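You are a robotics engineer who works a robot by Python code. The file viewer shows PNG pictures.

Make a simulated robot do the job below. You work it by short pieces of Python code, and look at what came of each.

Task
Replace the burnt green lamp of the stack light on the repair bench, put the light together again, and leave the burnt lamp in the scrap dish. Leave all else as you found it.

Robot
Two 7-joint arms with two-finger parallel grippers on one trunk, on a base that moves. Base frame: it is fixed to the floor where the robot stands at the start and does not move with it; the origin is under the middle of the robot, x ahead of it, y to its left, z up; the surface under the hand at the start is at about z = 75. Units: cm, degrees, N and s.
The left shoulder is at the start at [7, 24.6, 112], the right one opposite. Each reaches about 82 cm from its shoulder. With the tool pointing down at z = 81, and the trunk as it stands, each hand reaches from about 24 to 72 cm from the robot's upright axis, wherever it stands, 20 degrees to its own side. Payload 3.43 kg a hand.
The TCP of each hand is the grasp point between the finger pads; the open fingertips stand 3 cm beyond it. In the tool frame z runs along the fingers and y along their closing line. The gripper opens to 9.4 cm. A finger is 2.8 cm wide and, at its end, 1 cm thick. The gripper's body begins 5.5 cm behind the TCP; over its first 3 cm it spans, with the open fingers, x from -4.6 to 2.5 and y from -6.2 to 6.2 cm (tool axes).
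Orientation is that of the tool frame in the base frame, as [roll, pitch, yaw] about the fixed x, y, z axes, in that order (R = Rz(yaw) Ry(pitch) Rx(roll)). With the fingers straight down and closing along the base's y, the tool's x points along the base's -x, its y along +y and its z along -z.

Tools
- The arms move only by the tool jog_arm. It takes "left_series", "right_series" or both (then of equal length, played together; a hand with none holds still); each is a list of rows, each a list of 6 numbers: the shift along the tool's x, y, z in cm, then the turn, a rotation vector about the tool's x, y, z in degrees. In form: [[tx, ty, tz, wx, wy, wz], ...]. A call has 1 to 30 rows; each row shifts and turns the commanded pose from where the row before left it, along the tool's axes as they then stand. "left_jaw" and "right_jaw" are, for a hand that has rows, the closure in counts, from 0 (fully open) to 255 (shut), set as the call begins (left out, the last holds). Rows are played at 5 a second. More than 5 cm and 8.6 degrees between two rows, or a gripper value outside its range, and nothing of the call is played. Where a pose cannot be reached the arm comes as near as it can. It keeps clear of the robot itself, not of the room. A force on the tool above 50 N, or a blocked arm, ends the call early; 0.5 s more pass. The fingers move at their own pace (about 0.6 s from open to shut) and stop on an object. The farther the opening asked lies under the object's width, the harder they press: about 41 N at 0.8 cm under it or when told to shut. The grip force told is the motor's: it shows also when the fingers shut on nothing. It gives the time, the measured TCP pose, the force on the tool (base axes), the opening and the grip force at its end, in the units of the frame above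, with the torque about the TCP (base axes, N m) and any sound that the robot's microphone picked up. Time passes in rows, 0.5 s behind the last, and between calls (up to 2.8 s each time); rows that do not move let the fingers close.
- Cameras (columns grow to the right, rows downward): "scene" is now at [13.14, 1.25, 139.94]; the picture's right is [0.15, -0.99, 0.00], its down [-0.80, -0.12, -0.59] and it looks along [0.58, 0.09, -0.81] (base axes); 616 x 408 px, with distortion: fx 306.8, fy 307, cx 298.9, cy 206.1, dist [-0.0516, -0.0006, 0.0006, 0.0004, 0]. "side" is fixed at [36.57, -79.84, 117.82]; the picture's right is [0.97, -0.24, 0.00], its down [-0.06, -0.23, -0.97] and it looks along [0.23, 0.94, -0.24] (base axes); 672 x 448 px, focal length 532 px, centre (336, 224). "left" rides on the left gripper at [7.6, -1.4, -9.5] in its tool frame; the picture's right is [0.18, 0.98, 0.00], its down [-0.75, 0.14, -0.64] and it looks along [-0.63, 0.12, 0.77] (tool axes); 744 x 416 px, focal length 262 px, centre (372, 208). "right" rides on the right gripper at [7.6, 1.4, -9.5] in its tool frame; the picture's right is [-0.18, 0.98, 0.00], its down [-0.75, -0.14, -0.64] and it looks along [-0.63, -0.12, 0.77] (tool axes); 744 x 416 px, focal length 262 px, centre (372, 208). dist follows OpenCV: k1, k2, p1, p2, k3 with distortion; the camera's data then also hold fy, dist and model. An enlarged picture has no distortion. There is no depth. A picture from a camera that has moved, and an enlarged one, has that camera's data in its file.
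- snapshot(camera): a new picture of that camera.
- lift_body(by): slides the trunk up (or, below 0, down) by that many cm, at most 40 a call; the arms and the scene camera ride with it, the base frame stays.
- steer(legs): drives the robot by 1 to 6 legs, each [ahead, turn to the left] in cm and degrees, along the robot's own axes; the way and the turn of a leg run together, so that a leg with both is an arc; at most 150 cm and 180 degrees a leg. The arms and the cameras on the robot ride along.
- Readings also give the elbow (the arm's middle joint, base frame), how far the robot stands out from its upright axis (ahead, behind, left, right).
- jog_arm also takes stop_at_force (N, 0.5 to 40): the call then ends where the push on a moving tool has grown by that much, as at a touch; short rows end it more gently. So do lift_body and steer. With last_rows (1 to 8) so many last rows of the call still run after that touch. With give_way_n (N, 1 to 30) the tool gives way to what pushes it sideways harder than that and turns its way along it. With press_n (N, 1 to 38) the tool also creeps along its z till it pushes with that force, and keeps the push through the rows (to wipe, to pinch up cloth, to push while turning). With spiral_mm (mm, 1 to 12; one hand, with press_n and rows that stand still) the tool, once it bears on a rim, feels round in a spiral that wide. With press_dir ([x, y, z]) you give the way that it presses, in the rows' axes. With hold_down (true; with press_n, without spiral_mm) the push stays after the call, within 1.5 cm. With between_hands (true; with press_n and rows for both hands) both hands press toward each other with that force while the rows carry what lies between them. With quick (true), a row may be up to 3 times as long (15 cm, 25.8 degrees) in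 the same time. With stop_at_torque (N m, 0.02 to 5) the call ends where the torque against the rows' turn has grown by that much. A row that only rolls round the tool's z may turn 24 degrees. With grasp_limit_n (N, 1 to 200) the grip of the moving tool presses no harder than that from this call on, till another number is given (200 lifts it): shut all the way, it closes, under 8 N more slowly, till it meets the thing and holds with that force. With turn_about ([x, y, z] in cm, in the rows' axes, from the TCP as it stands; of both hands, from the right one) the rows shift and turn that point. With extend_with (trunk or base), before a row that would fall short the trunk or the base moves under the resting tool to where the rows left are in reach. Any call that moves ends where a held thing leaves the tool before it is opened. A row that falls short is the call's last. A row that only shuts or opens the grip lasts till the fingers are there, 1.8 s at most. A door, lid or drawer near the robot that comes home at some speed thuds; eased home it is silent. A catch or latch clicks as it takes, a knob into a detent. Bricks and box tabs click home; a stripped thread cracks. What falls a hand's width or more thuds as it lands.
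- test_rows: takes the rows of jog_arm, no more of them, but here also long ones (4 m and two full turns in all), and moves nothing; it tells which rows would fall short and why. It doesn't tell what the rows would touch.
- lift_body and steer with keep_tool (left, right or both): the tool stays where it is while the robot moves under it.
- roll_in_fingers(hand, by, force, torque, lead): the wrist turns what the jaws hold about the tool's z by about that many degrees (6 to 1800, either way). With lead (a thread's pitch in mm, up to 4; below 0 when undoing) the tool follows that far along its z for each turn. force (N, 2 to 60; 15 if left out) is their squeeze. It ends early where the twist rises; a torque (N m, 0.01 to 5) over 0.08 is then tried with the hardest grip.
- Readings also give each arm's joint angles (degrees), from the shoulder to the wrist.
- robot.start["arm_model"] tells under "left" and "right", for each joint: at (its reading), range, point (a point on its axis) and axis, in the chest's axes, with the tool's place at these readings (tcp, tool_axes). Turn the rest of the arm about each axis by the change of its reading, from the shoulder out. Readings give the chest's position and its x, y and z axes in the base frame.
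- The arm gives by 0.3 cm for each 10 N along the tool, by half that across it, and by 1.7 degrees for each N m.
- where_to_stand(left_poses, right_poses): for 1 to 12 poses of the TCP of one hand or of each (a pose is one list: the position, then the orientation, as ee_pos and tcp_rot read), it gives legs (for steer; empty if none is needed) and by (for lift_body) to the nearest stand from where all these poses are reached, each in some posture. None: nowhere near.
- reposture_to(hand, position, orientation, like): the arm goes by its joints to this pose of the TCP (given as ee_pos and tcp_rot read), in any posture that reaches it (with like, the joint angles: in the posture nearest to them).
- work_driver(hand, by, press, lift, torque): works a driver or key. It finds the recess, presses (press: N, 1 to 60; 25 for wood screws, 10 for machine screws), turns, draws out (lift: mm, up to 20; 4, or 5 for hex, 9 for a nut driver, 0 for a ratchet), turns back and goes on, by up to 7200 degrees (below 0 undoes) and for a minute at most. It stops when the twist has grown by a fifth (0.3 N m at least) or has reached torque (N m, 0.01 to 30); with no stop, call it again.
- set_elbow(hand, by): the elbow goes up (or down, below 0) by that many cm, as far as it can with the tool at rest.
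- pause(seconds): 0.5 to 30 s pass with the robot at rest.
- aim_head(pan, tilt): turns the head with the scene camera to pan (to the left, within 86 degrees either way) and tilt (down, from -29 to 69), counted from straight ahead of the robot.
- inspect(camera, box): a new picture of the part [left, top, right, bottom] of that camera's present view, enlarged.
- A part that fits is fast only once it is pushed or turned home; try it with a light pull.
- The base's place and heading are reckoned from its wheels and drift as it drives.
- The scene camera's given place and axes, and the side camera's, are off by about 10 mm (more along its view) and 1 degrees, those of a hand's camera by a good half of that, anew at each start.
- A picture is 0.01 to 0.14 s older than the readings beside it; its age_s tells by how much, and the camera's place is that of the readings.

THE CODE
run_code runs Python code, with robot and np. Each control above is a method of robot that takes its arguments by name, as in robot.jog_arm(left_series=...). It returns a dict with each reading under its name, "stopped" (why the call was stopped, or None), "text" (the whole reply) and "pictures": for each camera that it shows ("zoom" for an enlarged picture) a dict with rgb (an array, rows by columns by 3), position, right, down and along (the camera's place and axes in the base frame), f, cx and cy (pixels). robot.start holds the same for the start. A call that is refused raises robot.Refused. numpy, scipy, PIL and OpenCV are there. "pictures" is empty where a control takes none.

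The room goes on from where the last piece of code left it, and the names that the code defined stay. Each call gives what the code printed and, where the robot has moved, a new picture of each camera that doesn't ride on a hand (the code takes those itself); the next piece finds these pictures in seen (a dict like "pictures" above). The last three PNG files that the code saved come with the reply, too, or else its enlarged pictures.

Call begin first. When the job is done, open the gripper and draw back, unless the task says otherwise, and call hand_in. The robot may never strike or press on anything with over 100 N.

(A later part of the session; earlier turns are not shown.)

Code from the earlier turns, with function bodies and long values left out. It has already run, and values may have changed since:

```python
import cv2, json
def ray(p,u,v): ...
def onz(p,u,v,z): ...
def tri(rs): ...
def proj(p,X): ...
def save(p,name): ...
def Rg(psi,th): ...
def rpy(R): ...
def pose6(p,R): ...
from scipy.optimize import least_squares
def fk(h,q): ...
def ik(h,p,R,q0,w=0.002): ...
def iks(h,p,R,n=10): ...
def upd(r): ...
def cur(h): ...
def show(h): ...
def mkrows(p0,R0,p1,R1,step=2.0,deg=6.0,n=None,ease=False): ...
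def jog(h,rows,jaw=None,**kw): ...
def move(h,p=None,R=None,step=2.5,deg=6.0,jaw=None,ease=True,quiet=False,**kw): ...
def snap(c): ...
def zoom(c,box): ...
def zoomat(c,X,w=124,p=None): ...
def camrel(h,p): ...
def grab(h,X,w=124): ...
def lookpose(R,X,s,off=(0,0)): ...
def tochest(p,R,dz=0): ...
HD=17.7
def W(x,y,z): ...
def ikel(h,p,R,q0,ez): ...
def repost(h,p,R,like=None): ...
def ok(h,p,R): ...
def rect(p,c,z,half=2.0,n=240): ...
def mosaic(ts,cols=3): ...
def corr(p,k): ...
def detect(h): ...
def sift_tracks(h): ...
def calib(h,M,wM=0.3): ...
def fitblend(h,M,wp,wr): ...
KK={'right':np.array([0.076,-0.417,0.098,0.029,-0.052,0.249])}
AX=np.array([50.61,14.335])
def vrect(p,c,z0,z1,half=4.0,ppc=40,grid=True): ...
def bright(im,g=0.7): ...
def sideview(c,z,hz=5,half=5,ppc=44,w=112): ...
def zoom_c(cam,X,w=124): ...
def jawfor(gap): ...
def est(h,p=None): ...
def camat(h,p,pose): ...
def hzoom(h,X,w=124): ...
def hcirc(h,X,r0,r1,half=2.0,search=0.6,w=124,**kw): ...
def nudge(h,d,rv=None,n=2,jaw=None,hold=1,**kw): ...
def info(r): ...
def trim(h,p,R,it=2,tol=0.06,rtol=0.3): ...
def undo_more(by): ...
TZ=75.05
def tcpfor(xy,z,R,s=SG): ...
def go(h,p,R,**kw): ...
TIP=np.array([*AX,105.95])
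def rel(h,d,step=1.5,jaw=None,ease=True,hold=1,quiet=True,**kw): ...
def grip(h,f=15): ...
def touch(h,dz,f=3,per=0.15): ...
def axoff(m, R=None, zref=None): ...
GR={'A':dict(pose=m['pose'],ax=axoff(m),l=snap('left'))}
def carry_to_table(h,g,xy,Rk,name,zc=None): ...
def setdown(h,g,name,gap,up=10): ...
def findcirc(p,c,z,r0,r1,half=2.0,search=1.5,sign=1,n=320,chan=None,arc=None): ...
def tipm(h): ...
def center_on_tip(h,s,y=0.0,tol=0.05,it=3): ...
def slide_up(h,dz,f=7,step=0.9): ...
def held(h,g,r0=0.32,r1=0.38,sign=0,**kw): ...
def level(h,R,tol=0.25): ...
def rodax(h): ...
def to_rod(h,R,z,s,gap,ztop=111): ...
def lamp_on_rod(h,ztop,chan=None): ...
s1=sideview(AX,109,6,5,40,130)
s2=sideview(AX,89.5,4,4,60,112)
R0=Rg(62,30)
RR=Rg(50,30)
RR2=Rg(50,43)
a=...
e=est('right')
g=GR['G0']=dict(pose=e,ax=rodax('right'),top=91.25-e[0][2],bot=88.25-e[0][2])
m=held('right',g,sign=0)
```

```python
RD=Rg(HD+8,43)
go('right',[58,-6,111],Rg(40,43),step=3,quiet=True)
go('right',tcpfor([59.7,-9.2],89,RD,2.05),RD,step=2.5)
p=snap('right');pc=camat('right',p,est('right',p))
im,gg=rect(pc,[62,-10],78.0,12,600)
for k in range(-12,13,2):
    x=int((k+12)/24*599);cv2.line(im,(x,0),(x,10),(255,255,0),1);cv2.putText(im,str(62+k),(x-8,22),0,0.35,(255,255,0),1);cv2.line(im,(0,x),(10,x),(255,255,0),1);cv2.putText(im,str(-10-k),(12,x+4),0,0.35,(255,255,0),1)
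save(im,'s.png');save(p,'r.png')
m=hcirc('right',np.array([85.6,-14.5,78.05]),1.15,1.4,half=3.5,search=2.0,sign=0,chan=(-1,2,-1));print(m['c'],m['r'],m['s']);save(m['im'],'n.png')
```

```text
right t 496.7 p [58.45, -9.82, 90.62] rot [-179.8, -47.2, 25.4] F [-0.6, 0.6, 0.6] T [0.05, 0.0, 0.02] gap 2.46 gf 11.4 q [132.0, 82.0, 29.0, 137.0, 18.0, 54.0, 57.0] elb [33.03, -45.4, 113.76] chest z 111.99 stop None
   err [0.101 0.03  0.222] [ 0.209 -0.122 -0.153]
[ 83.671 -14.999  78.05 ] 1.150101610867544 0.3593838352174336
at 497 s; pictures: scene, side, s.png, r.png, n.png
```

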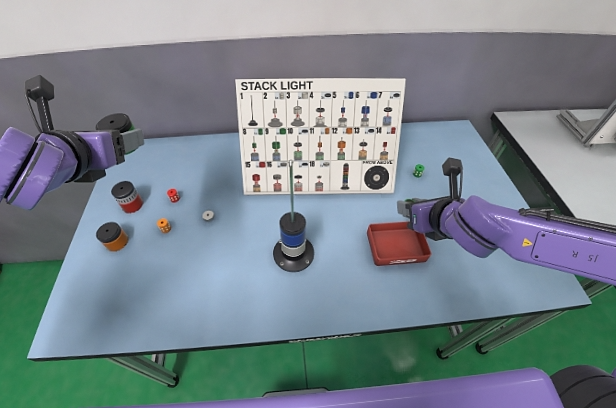

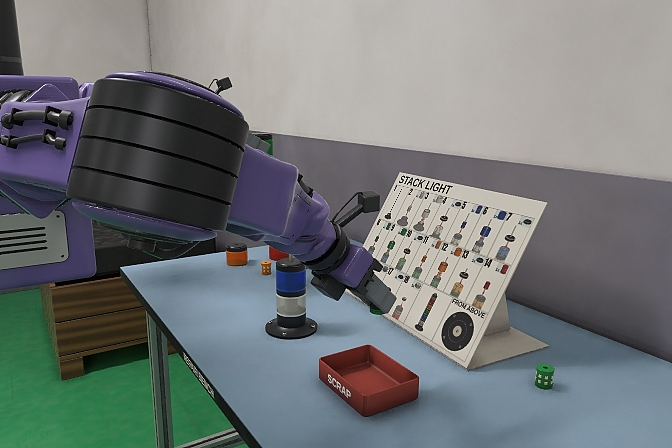

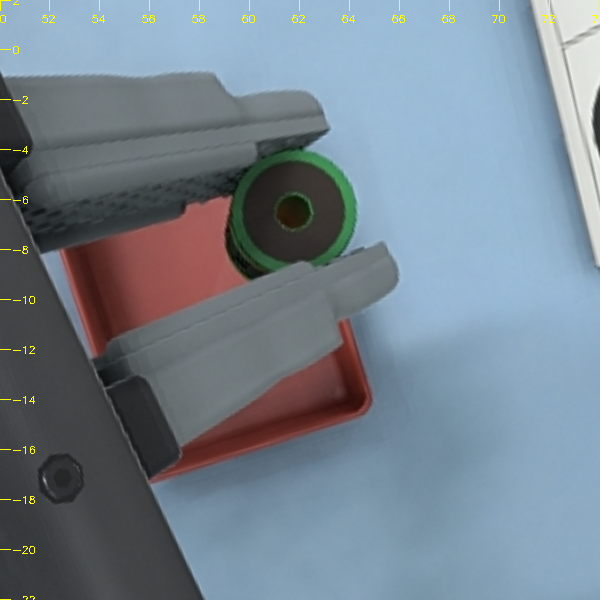

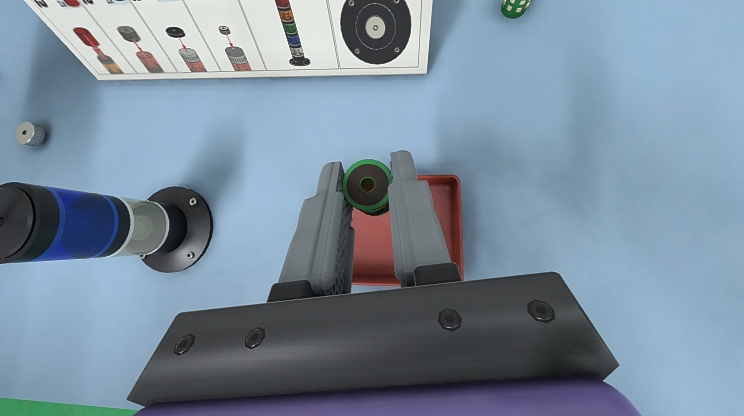

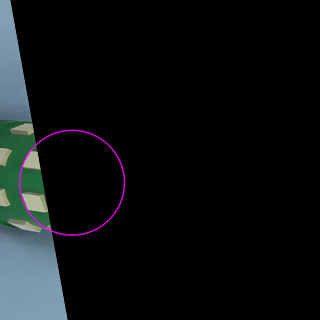

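```python
a=tcpfor([58.9,-9.9],0,RD,2.05);a[2]=TZ+0.3-g['bot']+5
go('right',a,RD,step=2,quiet=True)
rel('right',[0,0,-3.6],step=1,stop_at_force=4)
r=touch('right',-2.0,f=2.5,per=0.12)
e=est('right');print('bottom',e[0][2]+g['bot'])
save(zoom_c('side',[58,-10,79],180),'s.png');save(snap('right'),'r.png')
```

```text
right t 503.5 p [57.53, -10.56, 78.89] rot [179.5, -47.0, 25.8] F [0.2, -0.4, 0.5] T [-0.01, -0.05, 0.02] gap 2.46 gf 11.3 q [107.0, 70.0, 31.0, 128.0, -12.0, 49.0, 87.0] elb [37.91, -41.74, 112.81] chest z 111.99 stop stopped in row 14 (right hand): the force on the tool changed by as much as was asked; the commanded pose now lies on the row's line, as far along as the tool got
bottom 75.23275696177119
at 504 s; pictures: scene, side, s.png, r.png
```

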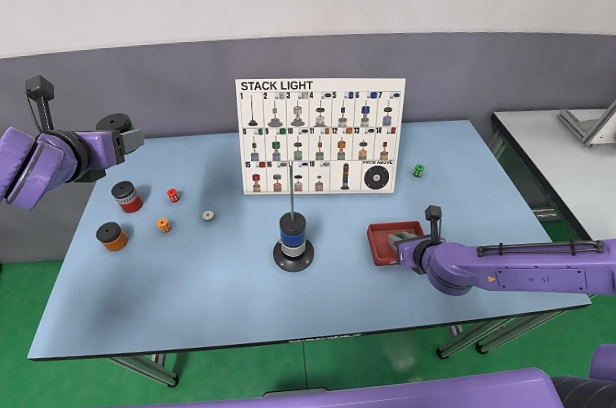

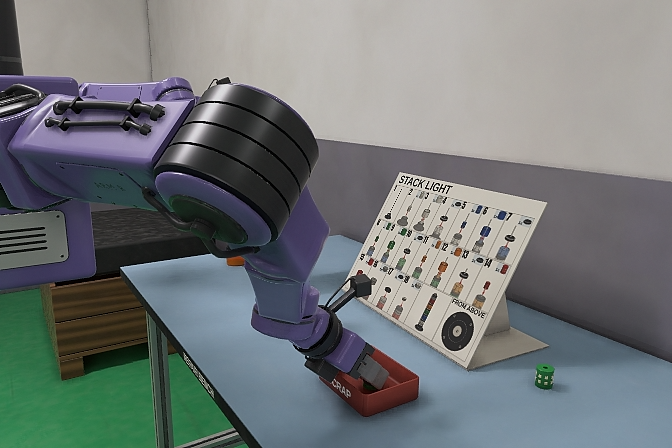

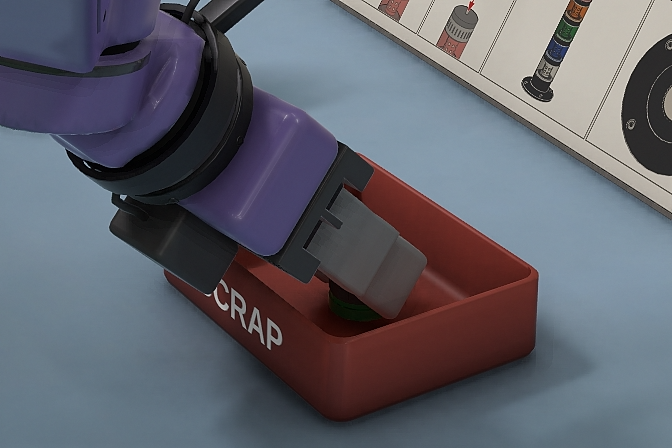

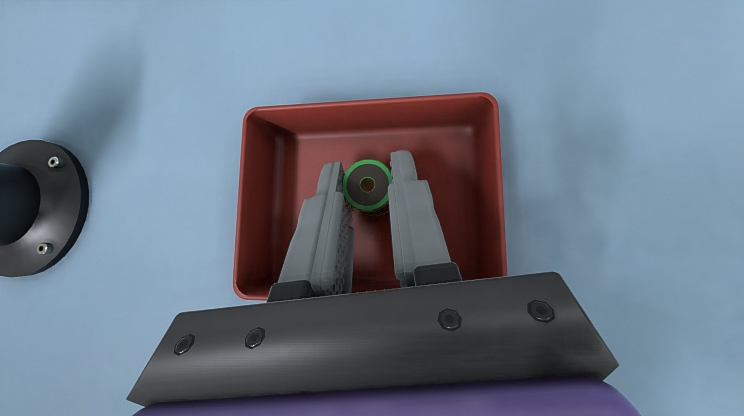

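```python
jog('right',[[0]*6]*4,jawfor(4.6))
rel('right',[0,0,12],step=1.5)
save(zoom_c('side',[58,-10,78],150),'s.png')
RL_=Rg(20,40)
print(ok('right',tcpfor([85.3,-15],77.2,RL_,2.0),RL_))
go('right',tcpfor([80,-19],90,RL_,2.0),RL_,step=2.5)
m=hcirc('right',np.array([85.3,-15,78.05]),1.15,1.4,half=3.5,search=2.0,sign=0,chan=(-1,2,-1));print(m['c'],m['r'],m['s']);save(m['im'],'n.png')
p=snap('right');pc=camat('right',p,est('right',p));save(p,'r.png')
```

```text
True
right t 510.6 p [78.48, -19.7, 91.19] rot [-179.8, -50.0, 20.3] F [0.9, -0.5, 0.2] T [0.01, -0.01, -0.01] gap 4.65 gf 0.0 q [125.0, 65.0, 32.0, 94.0, 58.0, 22.0, 43.0] elb [38.74, -40.45, 117.86] chest z 111.99 stop None
   err [-0.08  -0.176 -0.096] [0.121 0.044 0.453]
[ 84.842 -15.246  78.05 ] 1.2823241168068948 3.221304965244409
at 511 s; pictures: scene, side, s.png, n.png, r.png
```

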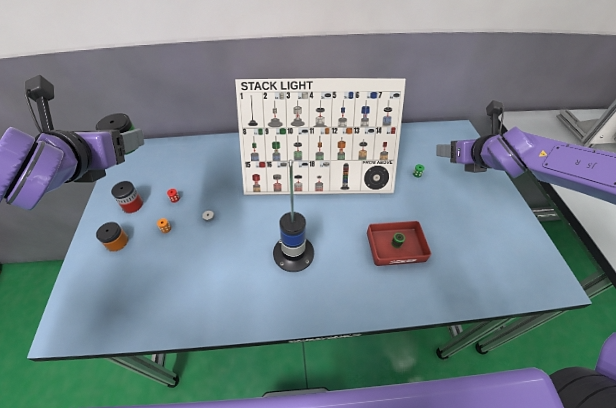

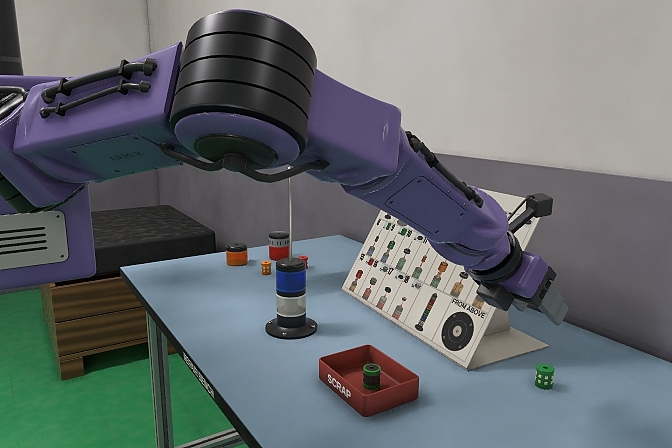

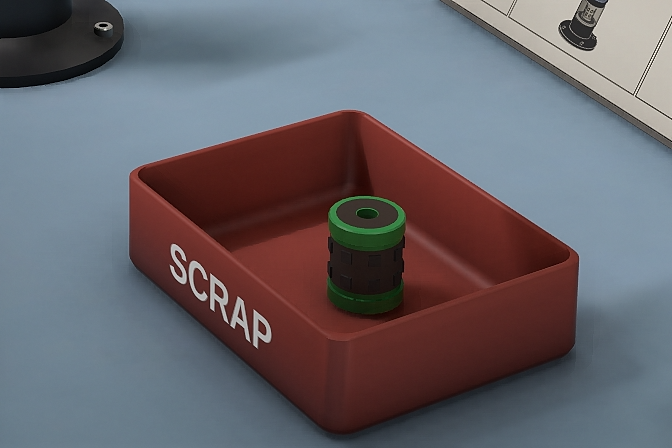

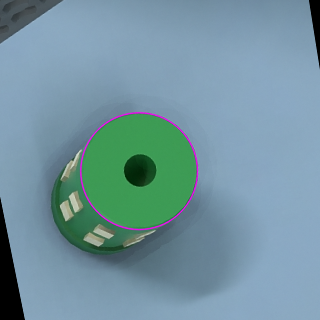

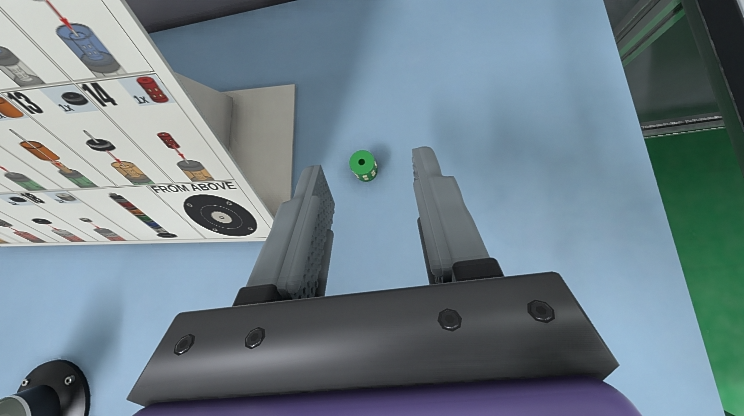

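```python
NL=m['c'].copy()
print('stand corners',onz(pc,295,85,75.3),onz(pc,293,195,75.3),onz(pc,270,235,75.3))
go('right',tcpfor(NL,83,RL_,2.0),RL_,step=1.5,stop_at_force=6,quiet=True)
level('right',RL_)
def find_on_table(h,X,r0=0.32,r1=0.38,sign=1,**kw):
    m=hcirc(h,np.array(X),r0,r1,half=1.5,search=0.6,sign=sign,**kw);a=axoff(m);print('  part',m['c'],round(m['r'],3),round(m['s'],2),'ax',a);m['ax']=a;return m
def center_on(h,X,s,y=0.0,tol=0.08,it=2,**kw):
    for i in range(it+1):
        m=find_on_table(h,X,**kw);a=m['ax'];R=m['pose'][1]
        u=R[:,2].copy();u[2]=0;c=np.linalg.norm(u);u/=c
        d=(a[0]-y)*R[:,1]+(a[1]-s)*c*u
        if np.linalg.norm(d)<tol or i==it: break
        assert np.linalg.norm(d)<0.9
        nudge(h,0.8*d)
    return m
m=center_on('right',NL,2.0,tol=0.15,it=1)
rel('right',[0,0,tcpfor(NL,77.2,RL_,2.0)[2]-est('right')[0][2]],step=0.9,stop_at_force=4,quiet=False)
print(level('right',RL_))
m=center_on('right',NL,2.0)
save(m['im'],'n.png');save(snap('right'),'r.png');save(zoom_c('side',NL,130),'s.png')
```

```text
stand corners [93.846 -3.927 75.3  ] [80.427 -7.574 75.3  ] [75.432 -6.178 75.3  ]
  part [ 84.863 -15.211  78.05 ] 0.355 2.57 ax [-0.087  2.117]
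right t 518.0 p [83.39, -15.73, 78.41] rot [-179.9, -49.9, 19.9] F [0.2, -0.1, -0.1] T [-0.03, -0.02, 0.0] gap 4.65 gf 0.1 q [88.0, 49.0, 53.0, 68.0, 41.0, 12.0, 66.0] elb [44.93, -32.87, 109.21] chest z 111.99 stop None
[-0.015  0.059 -0.044]
  part [ 84.841 -15.157  78.05 ] 0.356 2.78 ax [-0.     2.027]
at 518 s; pictures: scene, side, n.png, r.png, s.png
```

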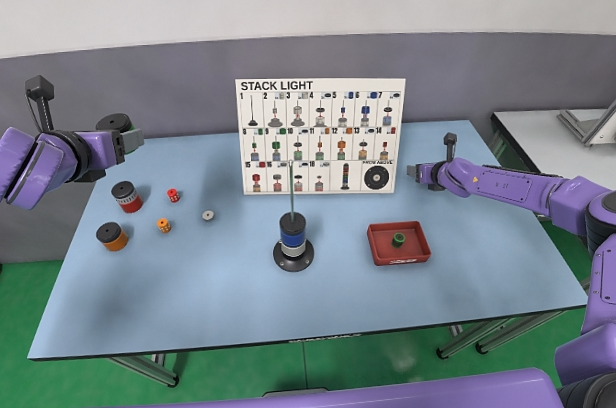

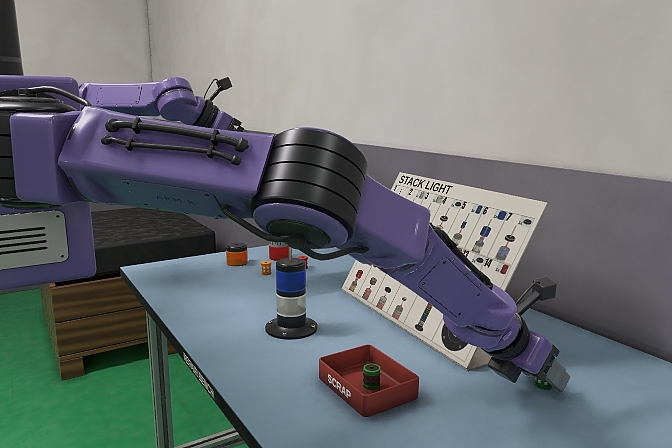

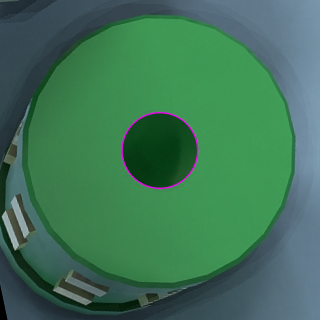

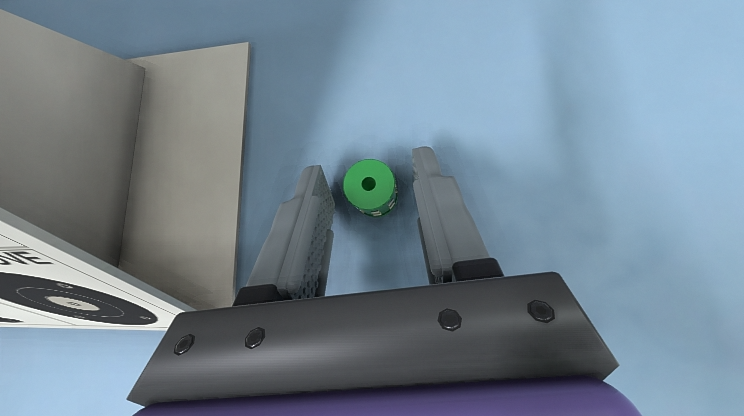

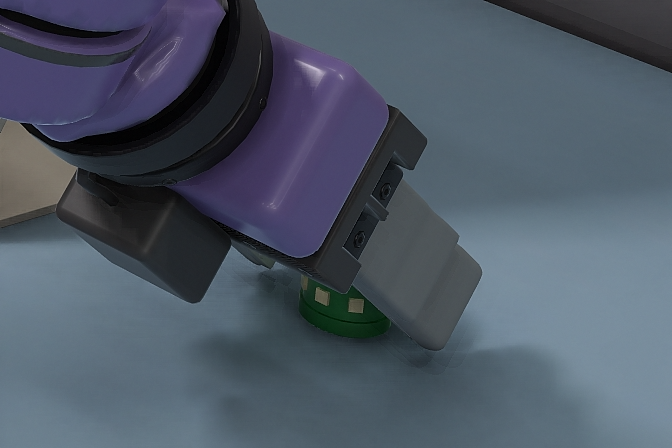

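```python
grip('right',22)
e=est('right');g=GR['G']=dict(pose=e,ax=m['ax'],top=78.02-e[0][2],bot=75.02-e[0][2])
m=held('right',g,sign=1);g['hold']=m['ax']
rel('right',[0,0,5],step=1.2)
go('right',[72,-19,97],Rg(25,40),step=2.5,quiet=True)
go('right',[58,-6,113],Rg(42,40),step=2.5,quiet=True)
RG=Rg(50,40)
def over_rod(h,g,R,gap):
    a=np.array([*AX,0.])-R@np.array([0,g['hold'][0],g['hold'][1]]);a[2]=105.95+gap-g['bot'];return a
go('right',over_rod('right',g,RG,2.5)-3*np.array([np.cos(np.radians(50)),np.sin(np.radians(50)),0]),RG,step=2)
print(level('right',RG))
m=held('right',g,sign=1);g['hold']=m['ax']
t=tipm('right');print(t['c'],t['s'],axoff(t))
save(np.hstack([m['im'],t['im']]),'n.png')
```

```text
right t 521.5 p [83.44, -15.7, 78.4] rot [-179.9, -50.0, 19.5] F [-0.6, 0.6, -0.3] T [0.02, -0.01, 0.0] gap 2.51 gf 19.7 q [88.0, 49.0, 54.0, 68.0, 40.0, 13.0, 66.0] elb [44.93, -32.87, 109.21] chest z 111.99 stop None
held c [ 84.852 -15.1    78.02 ] r 0.357 s 2.6 ax [-0.055  1.993] tool [ 0.663 -0.055  1.436]
right t 532.8 p [47.83, 10.81, 111.95] rot [-179.7, -50.0, 49.7] F [0.6, 0.6, -0.4] T [-0.03, -0.01, 0.01] gap 2.51 gf 20.2 q [144.0, 46.0, 64.0, 134.0, 67.0, 56.0, 51.0] elb [38.13, -33.56, 128.69] chest z 111.75 stop None
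   err [ 0.088 -0.022  0.084] [ 0.124  0.147 -0.07 ]
[ 0.153  0.102 -0.022]
held c [ 48.694  12.08  111.571] r 0.357 s 2.9 ax [-0.052  1.992] tool [ 0.662 -0.054  1.438]
[ 50.749  14.366 105.95 ] 0.5639409376375151 [0.06  5.999]
at 533 s; pictures: scene, side, n.png
```

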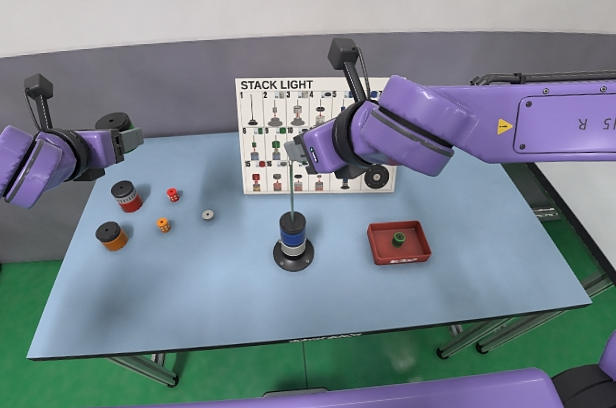

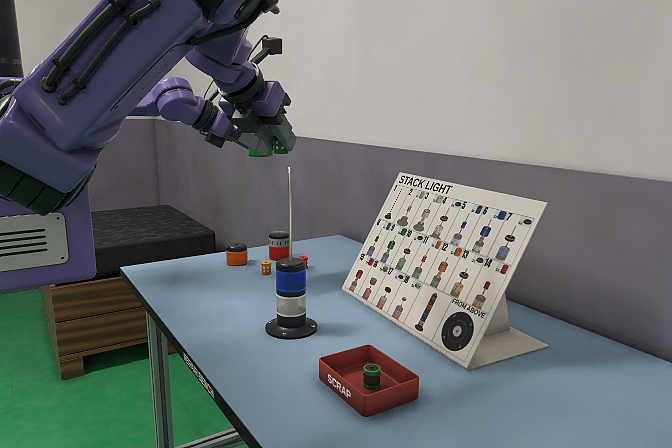

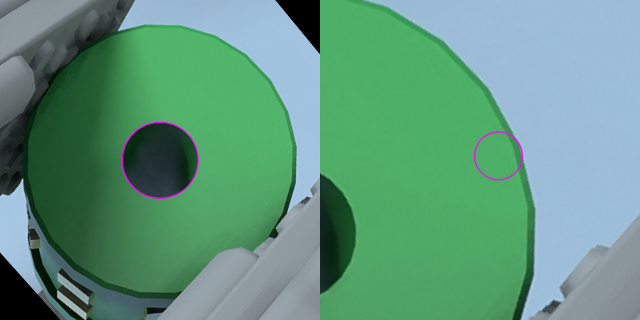

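```python
ps=snap('scene')
zs=zoomat('scene',TIP,102,ps)
# calibrate scene roughly: nut top seen earlier is not available now, use the rod tip and the base
KK['scene']=np.zeros(6)
def sceneview(c,z,hz=4,half=4,ppc=60,w=102):
    p=zoom_c('scene',[c[0],c[1],z],w);return bright(vrect(p,c,z-hz,z+hz,half,ppc))
s0=sceneview(AX,106)
go('right',over_rod('right',g,RG,2.0),RG,step=1.5,quiet=True)
go('right',over_rod('right',g,RG,0.6),RG,step=0.6,stop_at_force=3)
m=held('right',g,sign=1)
save(np.hstack([s0,sceneview(AX,106),sideview(AX,106,4,4,60)]),'s.png')
```

```text
right t 535.4 p [49.56, 13.02, 109.76] rot [-179.6, -49.9, 49.7] F [-0.3, 0.1, 0.3] T [0.0, -0.01, 0.03] gap 2.51 gf 19.9 q [140.0, 41.0, 63.0, 130.0, 62.0, 53.0, 55.0] elb [39.64, -30.97, 128.77] chest z 111.75 stop None
   err [-0.109 -0.113 -0.206] [0.09  0.261 0.006]
held c [ 50.493  14.243 109.387] r 0.359 s 1.9 ax [-0.052  1.991] tool [ 0.662 -0.055  1.434]
at 535 s; pictures: scene, side, s.png
```

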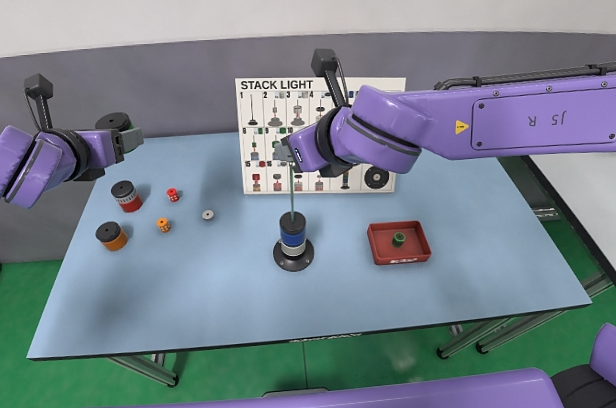

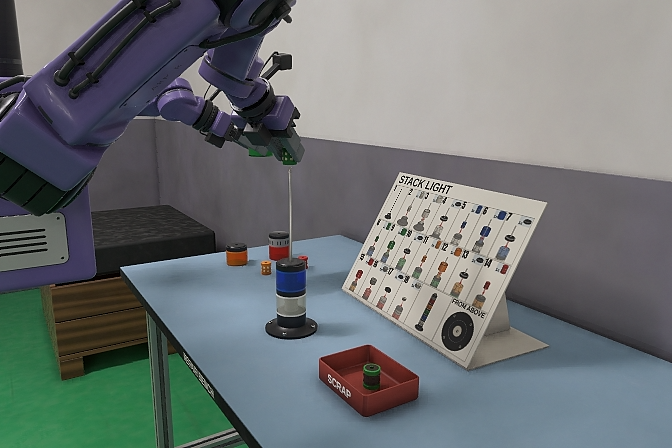

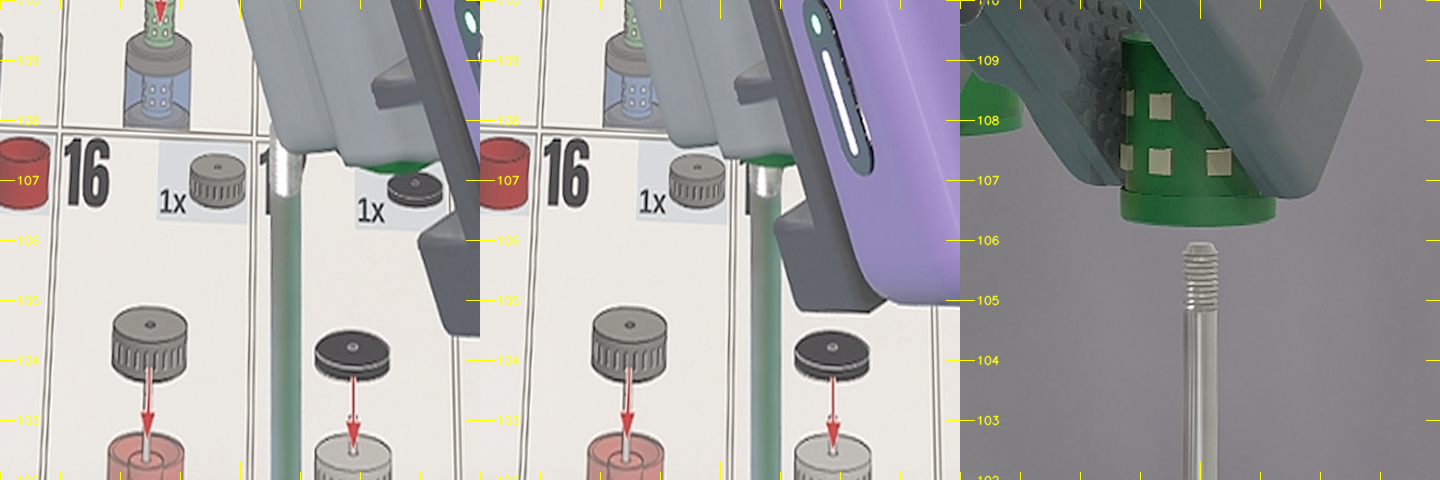

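```python
nudge('right',[0.05,0.12,0])
m=held('right',g,sign=1);s1=sideview(AX,106,4,4,60)
r=touch('right',-2.0,f=3,per=0.1)
m=held('right',g,sign=1)
save(np.hstack([s1,sideview(AX,106,4,4,60),cv2.resize(m['im'],(480,480))]),'s.png')
```

```text
held c [ 50.549  14.326 109.377] r 0.359 s 1.9 ax [-0.052  1.991] tool [ 0.663 -0.054  1.434]
right t 540.4 p [49.54, 13.03, 107.94] rot [-179.8, -50.1, 49.8] F [0.9, 2.1, 1.3] T [0.07, -0.06, 0.01] gap 2.51 gf 19.9 q [138.0, 41.0, 62.0, 131.0, 57.0, 52.0, 59.0] elb [40.3, -30.8, 128.4] chest z 111.75 stop None
held c [ 50.523  14.262 107.463] r 0.348 s 1.4 ax [-0.057  2.018] tool [ 0.674 -0.058  1.453]
at 540 s; pictures: scene, side, s.png
```

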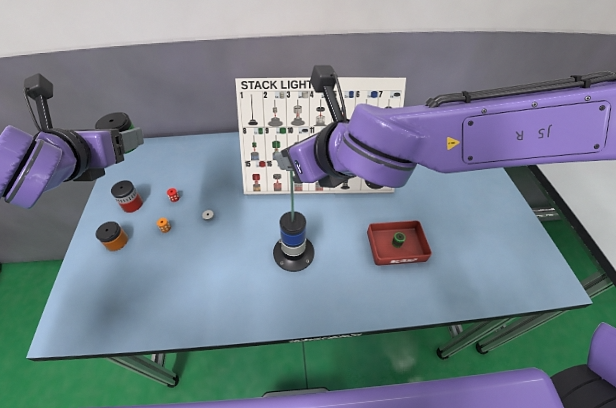

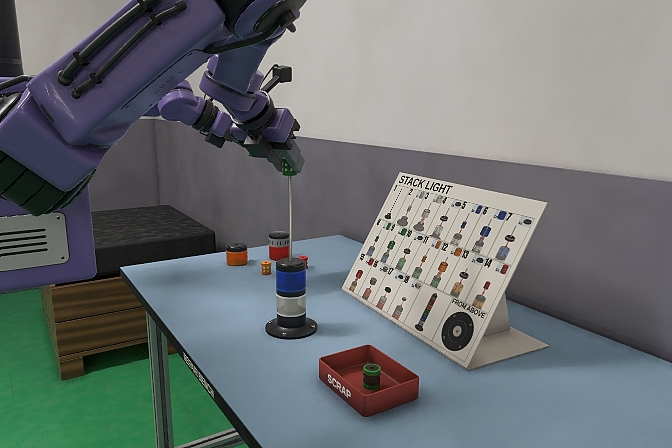

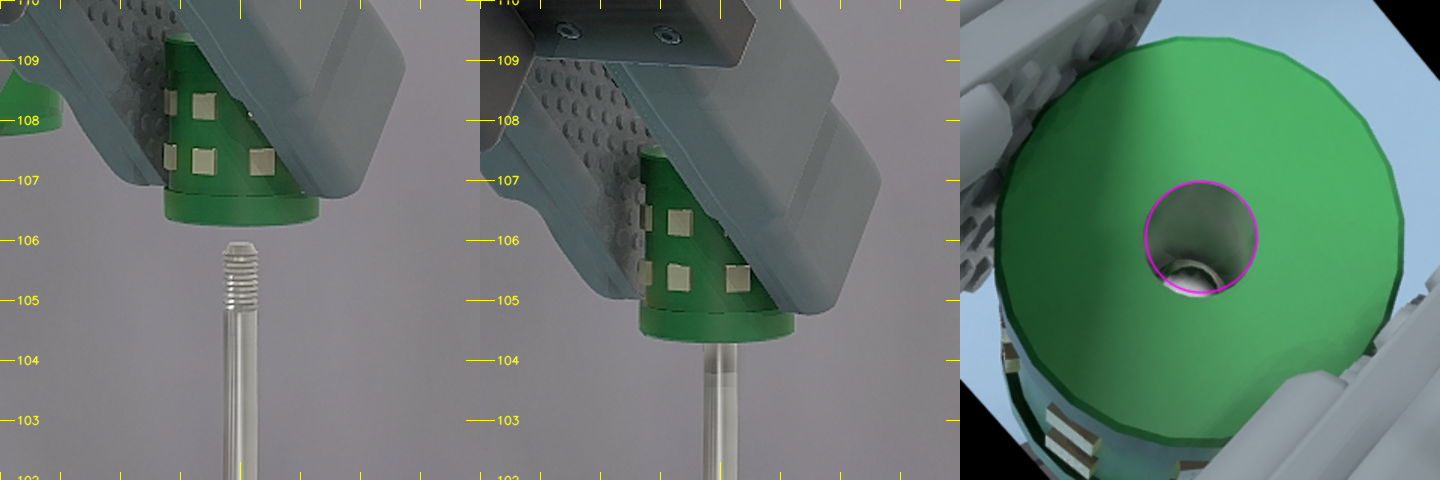

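```python
def meanF(h):
    r=upd(robot.pause(seconds=0.8));return np.array(r[h+'_contact_force'])
def slide_down(h,g,zbot,f=5,seg=5.0,step=0.8,above=0.8):
    for i in range(12):
        F=meanF(h);z=est(h)[0][2]+g['bot'];print('  bottom',round(z,2),'F',F)
        left=z-(zbot+above)
        if left<0.25: return
        d=np.zeros(3);fl=np.linalg.norm(F[:2])
        if fl>1.5: d[:2]=F[:2]/fl*(0.03+0.015*fl);nudge(h,d)
        r=rel(h,[0,0,-min(left,seg)],step=step,stop_at_force=f)
        if r['stopped'] and est(h)[0][2]+g['bot']>z-0.15: raise RuntimeError('stuck')
slide_down('right',g,88.25)
r=touch('right',-1.4,f=3,per=0.1);print('bottom',est('right')[0][2]+g['bot'])
save(sideview(AX,90,4,4,60),'s.png');save(snap('right'),'r.png')
```

```text
bottom 104.33 F [0.6 2.4 0.7]
  bottom 99.42 F [-0.2  3.   0. ]
  bottom 94.52 F [0.6 0.5 0.2]
  bottom 89.39 F [-0.4 -0.1  0. ]
  bottom 88.99 F [1.2 0.3 1. ]
right t 557.2 p [49.59, 13.17, 91.79] rot [-179.8, -50.1, 49.8] F [0.4, -0.2, 0.9] T [0.0, -0.04, 0.02] gap 2.51 gf 20.4 q [115.0, 35.0, 53.0, 131.0, 15.0, 55.0, 82.0] elb [45.65, -26.77, 120.82] chest z 111.62 stop stopped in row 9 (right hand): the force on the tool changed by as much as was asked; the commanded pose now lies on the row's line, as far along as the tool got
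bottom 88.3985494911259
at 557 s; pictures: scene, side, s.png, r.png
```

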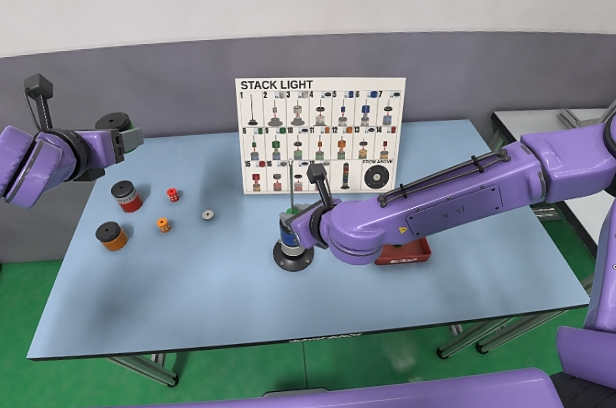

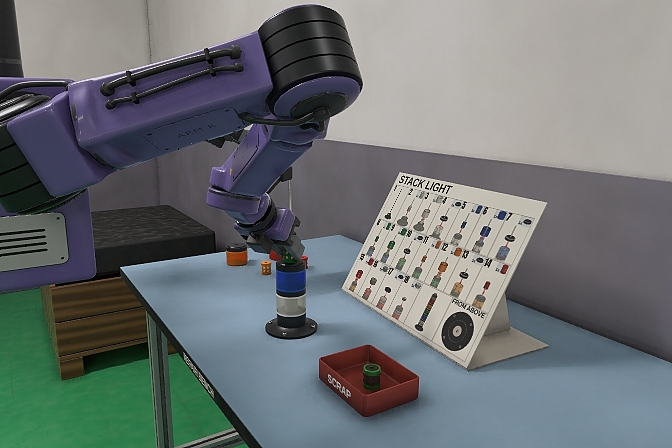

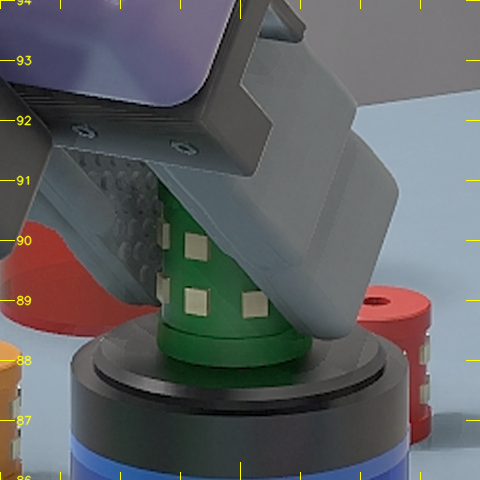

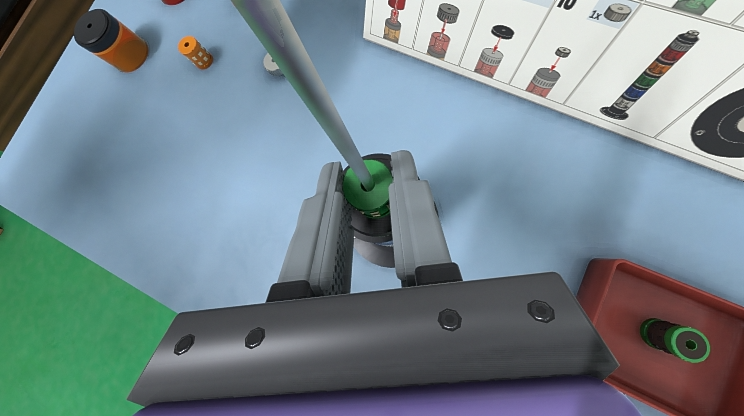

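```python
jog('right',[[0]*6]*4,jawfor(5.0))
rel('right',[0,0,21],step=2,stop_at_force=6)
go('right',W(54,-18,120),Rg(45,42),step=3,quiet=True)
go('right',W(56,-28,132),Rg(HD+20,45),step=3,quiet=True)
r=upd(robot.set_elbow(hand='right',by=8));show('right')
save(np.hstack([sceneview(AX,106,5,4,48),sceneview(AX,92,5,4,48),sideview(AX,90,5,4,48)]),'s.png')
```

```text
right t 573.0 p [66.7, -7.81, 132.15] rot [-180.0, -44.9, 37.4] F [0.3, 0.4, 1.0] T [0.01, -0.02, -0.01] gap 5.02 gf 0.0 q [169.0, 42.0, 36.0, 84.0, 115.0, 74.0, -17.0] elb [31.0, -35.11, 133.74] chest z 111.63 stop None
at 573 s; pictures: scene, side, s.png
```

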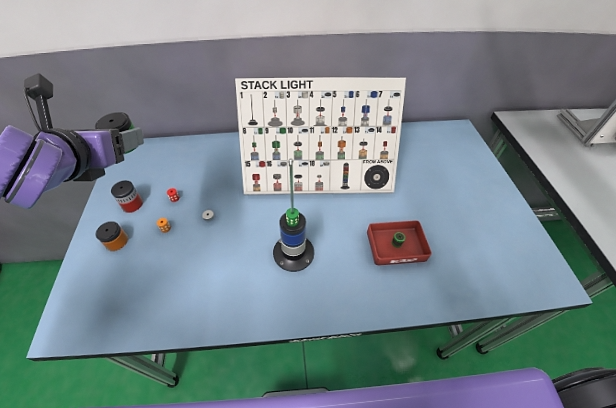

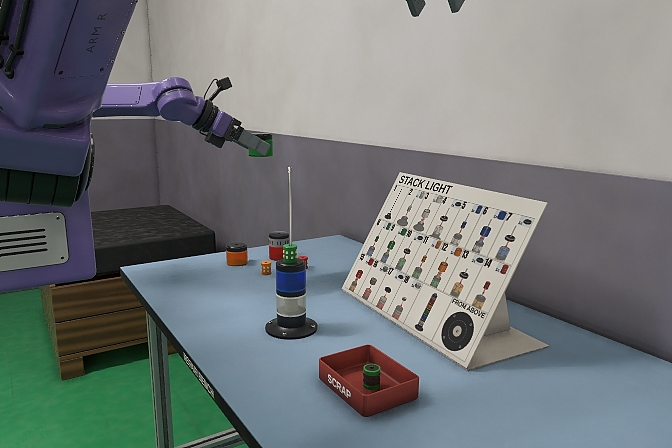

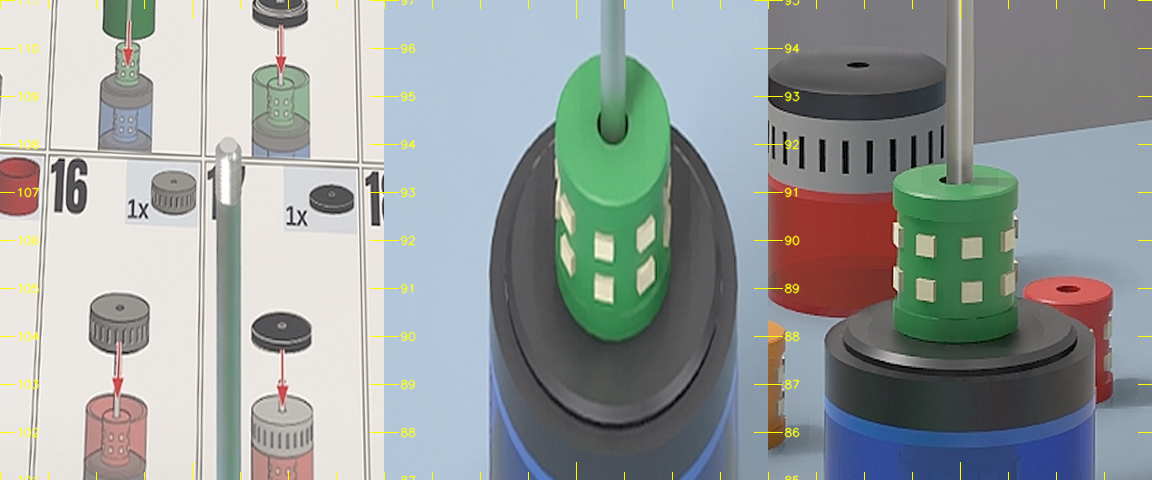

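```python
ps=snap('scene');o=np.array(ps['position']);d=np.array([*(AX-o[:2]),0]);d/=np.linalg.norm(d);EC=np.array([d[1],-d[0],0]);print('scene lateral',EC)
obs=[(TIP,proj(ps,np.array([*AX,107.98])+0.76*EC)),(np.array([*AX,91.25]),proj(ps,np.array([*AX,94.4])+0.77*EC))]
KK['scene']=least_squares(lambda k:np.r_[np.concatenate([(proj(corr(ps,k),X)-uv)*20 for X,uv in obs]),k[:3],k[3:]],np.zeros(6)).x;print(KK['scene'])
g=GR['C'];m=held('left',g);g['hold']=m['ax']
RC=g['pose'][1]
go('left',over_rod('left',g,RC,3.0)+[0,9,0],RC,step=2,deg=3,quiet=True)
go('left',over_rod('left',g,RC,2.0),RC,step=1.5,quiet=True)
print(level('left',RC))
m=held('left',g)
d=np.r_[AX-m['c'][:2],-4.7];rel('left',d,step=0.8,stop_at_force=3)
m=held('left',g);print('bottom',est('left')[0][2]+g['bot'])
def both(z,hz=5,half=4,ppc=56,extra=None):
    ims=[sideview(AX,z,hz,half,ppc),sceneview(AX,z,hz,half,ppc)]
    for im in ims:
        x=int(half*ppc)
        for y in range(0,im.shape[0],16): im[y:y+3,x]=(255,0,255)
    if extra is not None: ims.append(cv2.resize(extra,(ims[0].shape[0],)*2))
    return np.hstack(ims)
save(both(105),'s.png');save(snap('left'),'l.png')
```

```text
scene lateral [ 0.275 -0.961  0.   ]
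[-0.503  0.487 -0.815 -1.339 -0.195 -0.266]
held c [ 48.836  44.852 109.925] r 0.354 s 2.8 ax [-0.053  2.454] tool [ 2.857 -0.051  0.802]
[-0.135  0.038 -0.141]
held c [ 50.491  14.249 112.888] r 0.353 s 2.8 ax [-0.051  2.46 ] tool [ 2.86  -0.052  0.794]
held c [ 50.696  14.361 108.218] r 0.362 s 1.4 ax [-0.047  2.458] tool [ 2.859 -0.05   0.797]
bottom 103.06800559162929
at 582 s; pictures: scene, side, s.png, l.png
```

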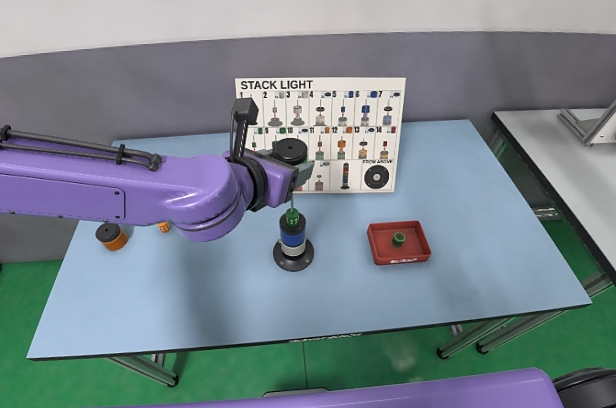

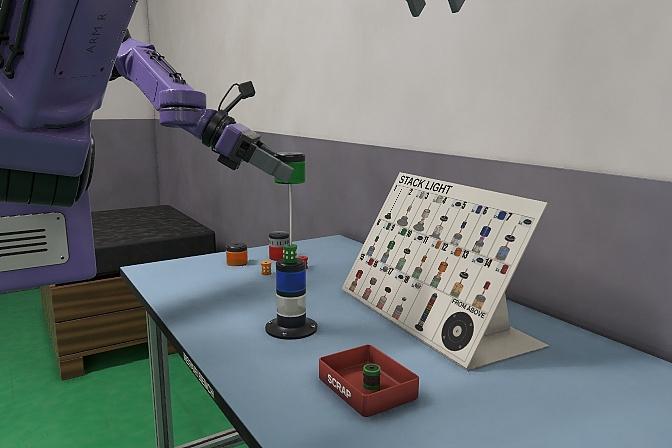

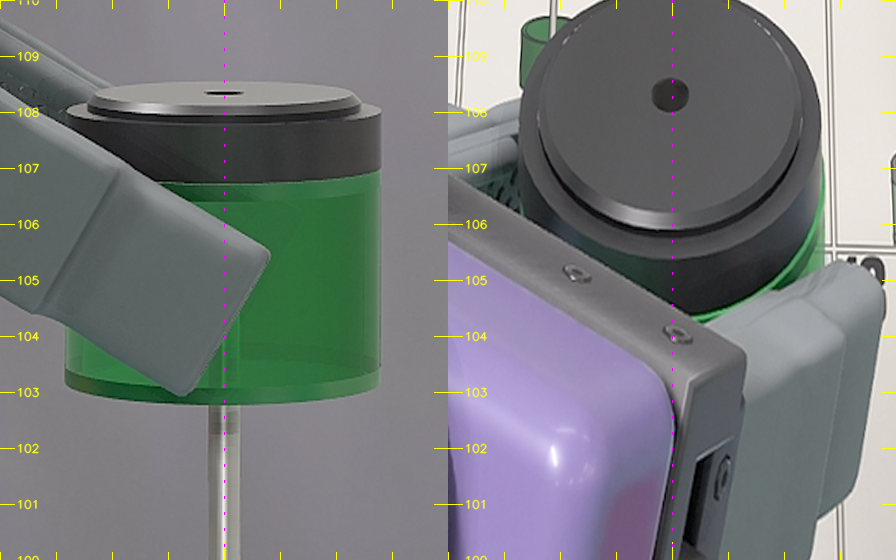

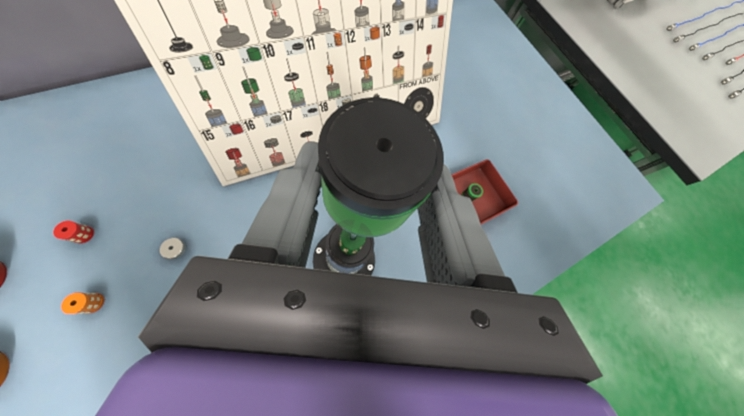

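```python
r=touch('left',-1.3,f=3,per=0.1)
m=held('left',g)
save(both(105,extra=bright(m['im'],0.6)),'s.png')
```

```text
left t 584.8 p [48.55, 14.85, 104.62] rot [-180.0, -59.8, -15.5] F [-0.7, 0.6, -0.6] T [0.0, 0.03, -0.01] gap 5.56 gf 12.2 q [129.0, 35.0, 61.0, 134.0, 27.0, 56.0, 81.0] elb [18.82, 47.31, 126.75] chest z 111.63 stop None
held c [ 50.722  14.288 106.791] r 0.361 s 1.4 ax [-0.051  2.456] tool [ 2.858 -0.051  0.798]
at 585 s; pictures: scene, side, s.png
```

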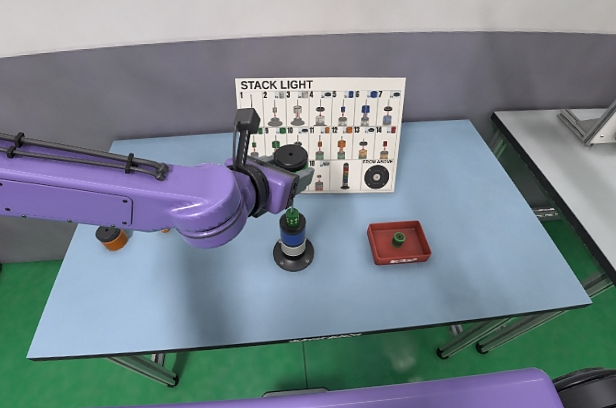

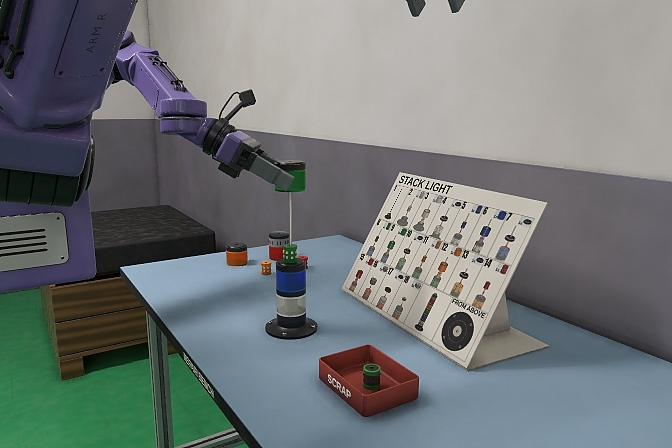

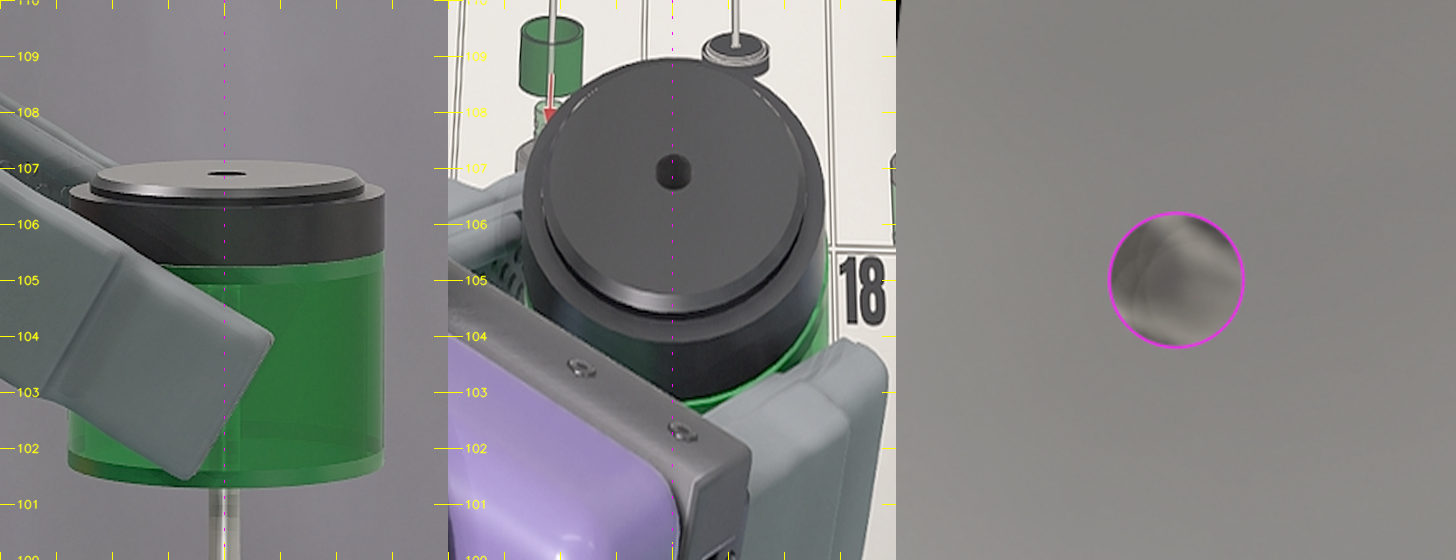

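```python
slide_down('left',g,87.95,above=0.9,seg=4.5)
save(both(91),'s.png');print(rodax('left'),g['ax'])
```

```text
bottom 101.64 F [ 0.6 -0.2 -1.6]
  bottom 97.17 F [-0.8 -0.7 -0.6]
  bottom 92.66 F [-1.   0.  -1.2]
  bottom 88.91 F [-1.  -0.5 -1.3]
[-0.076  2.534] [-0.09   2.444]
at 596 s; pictures: scene, side, s.png
```

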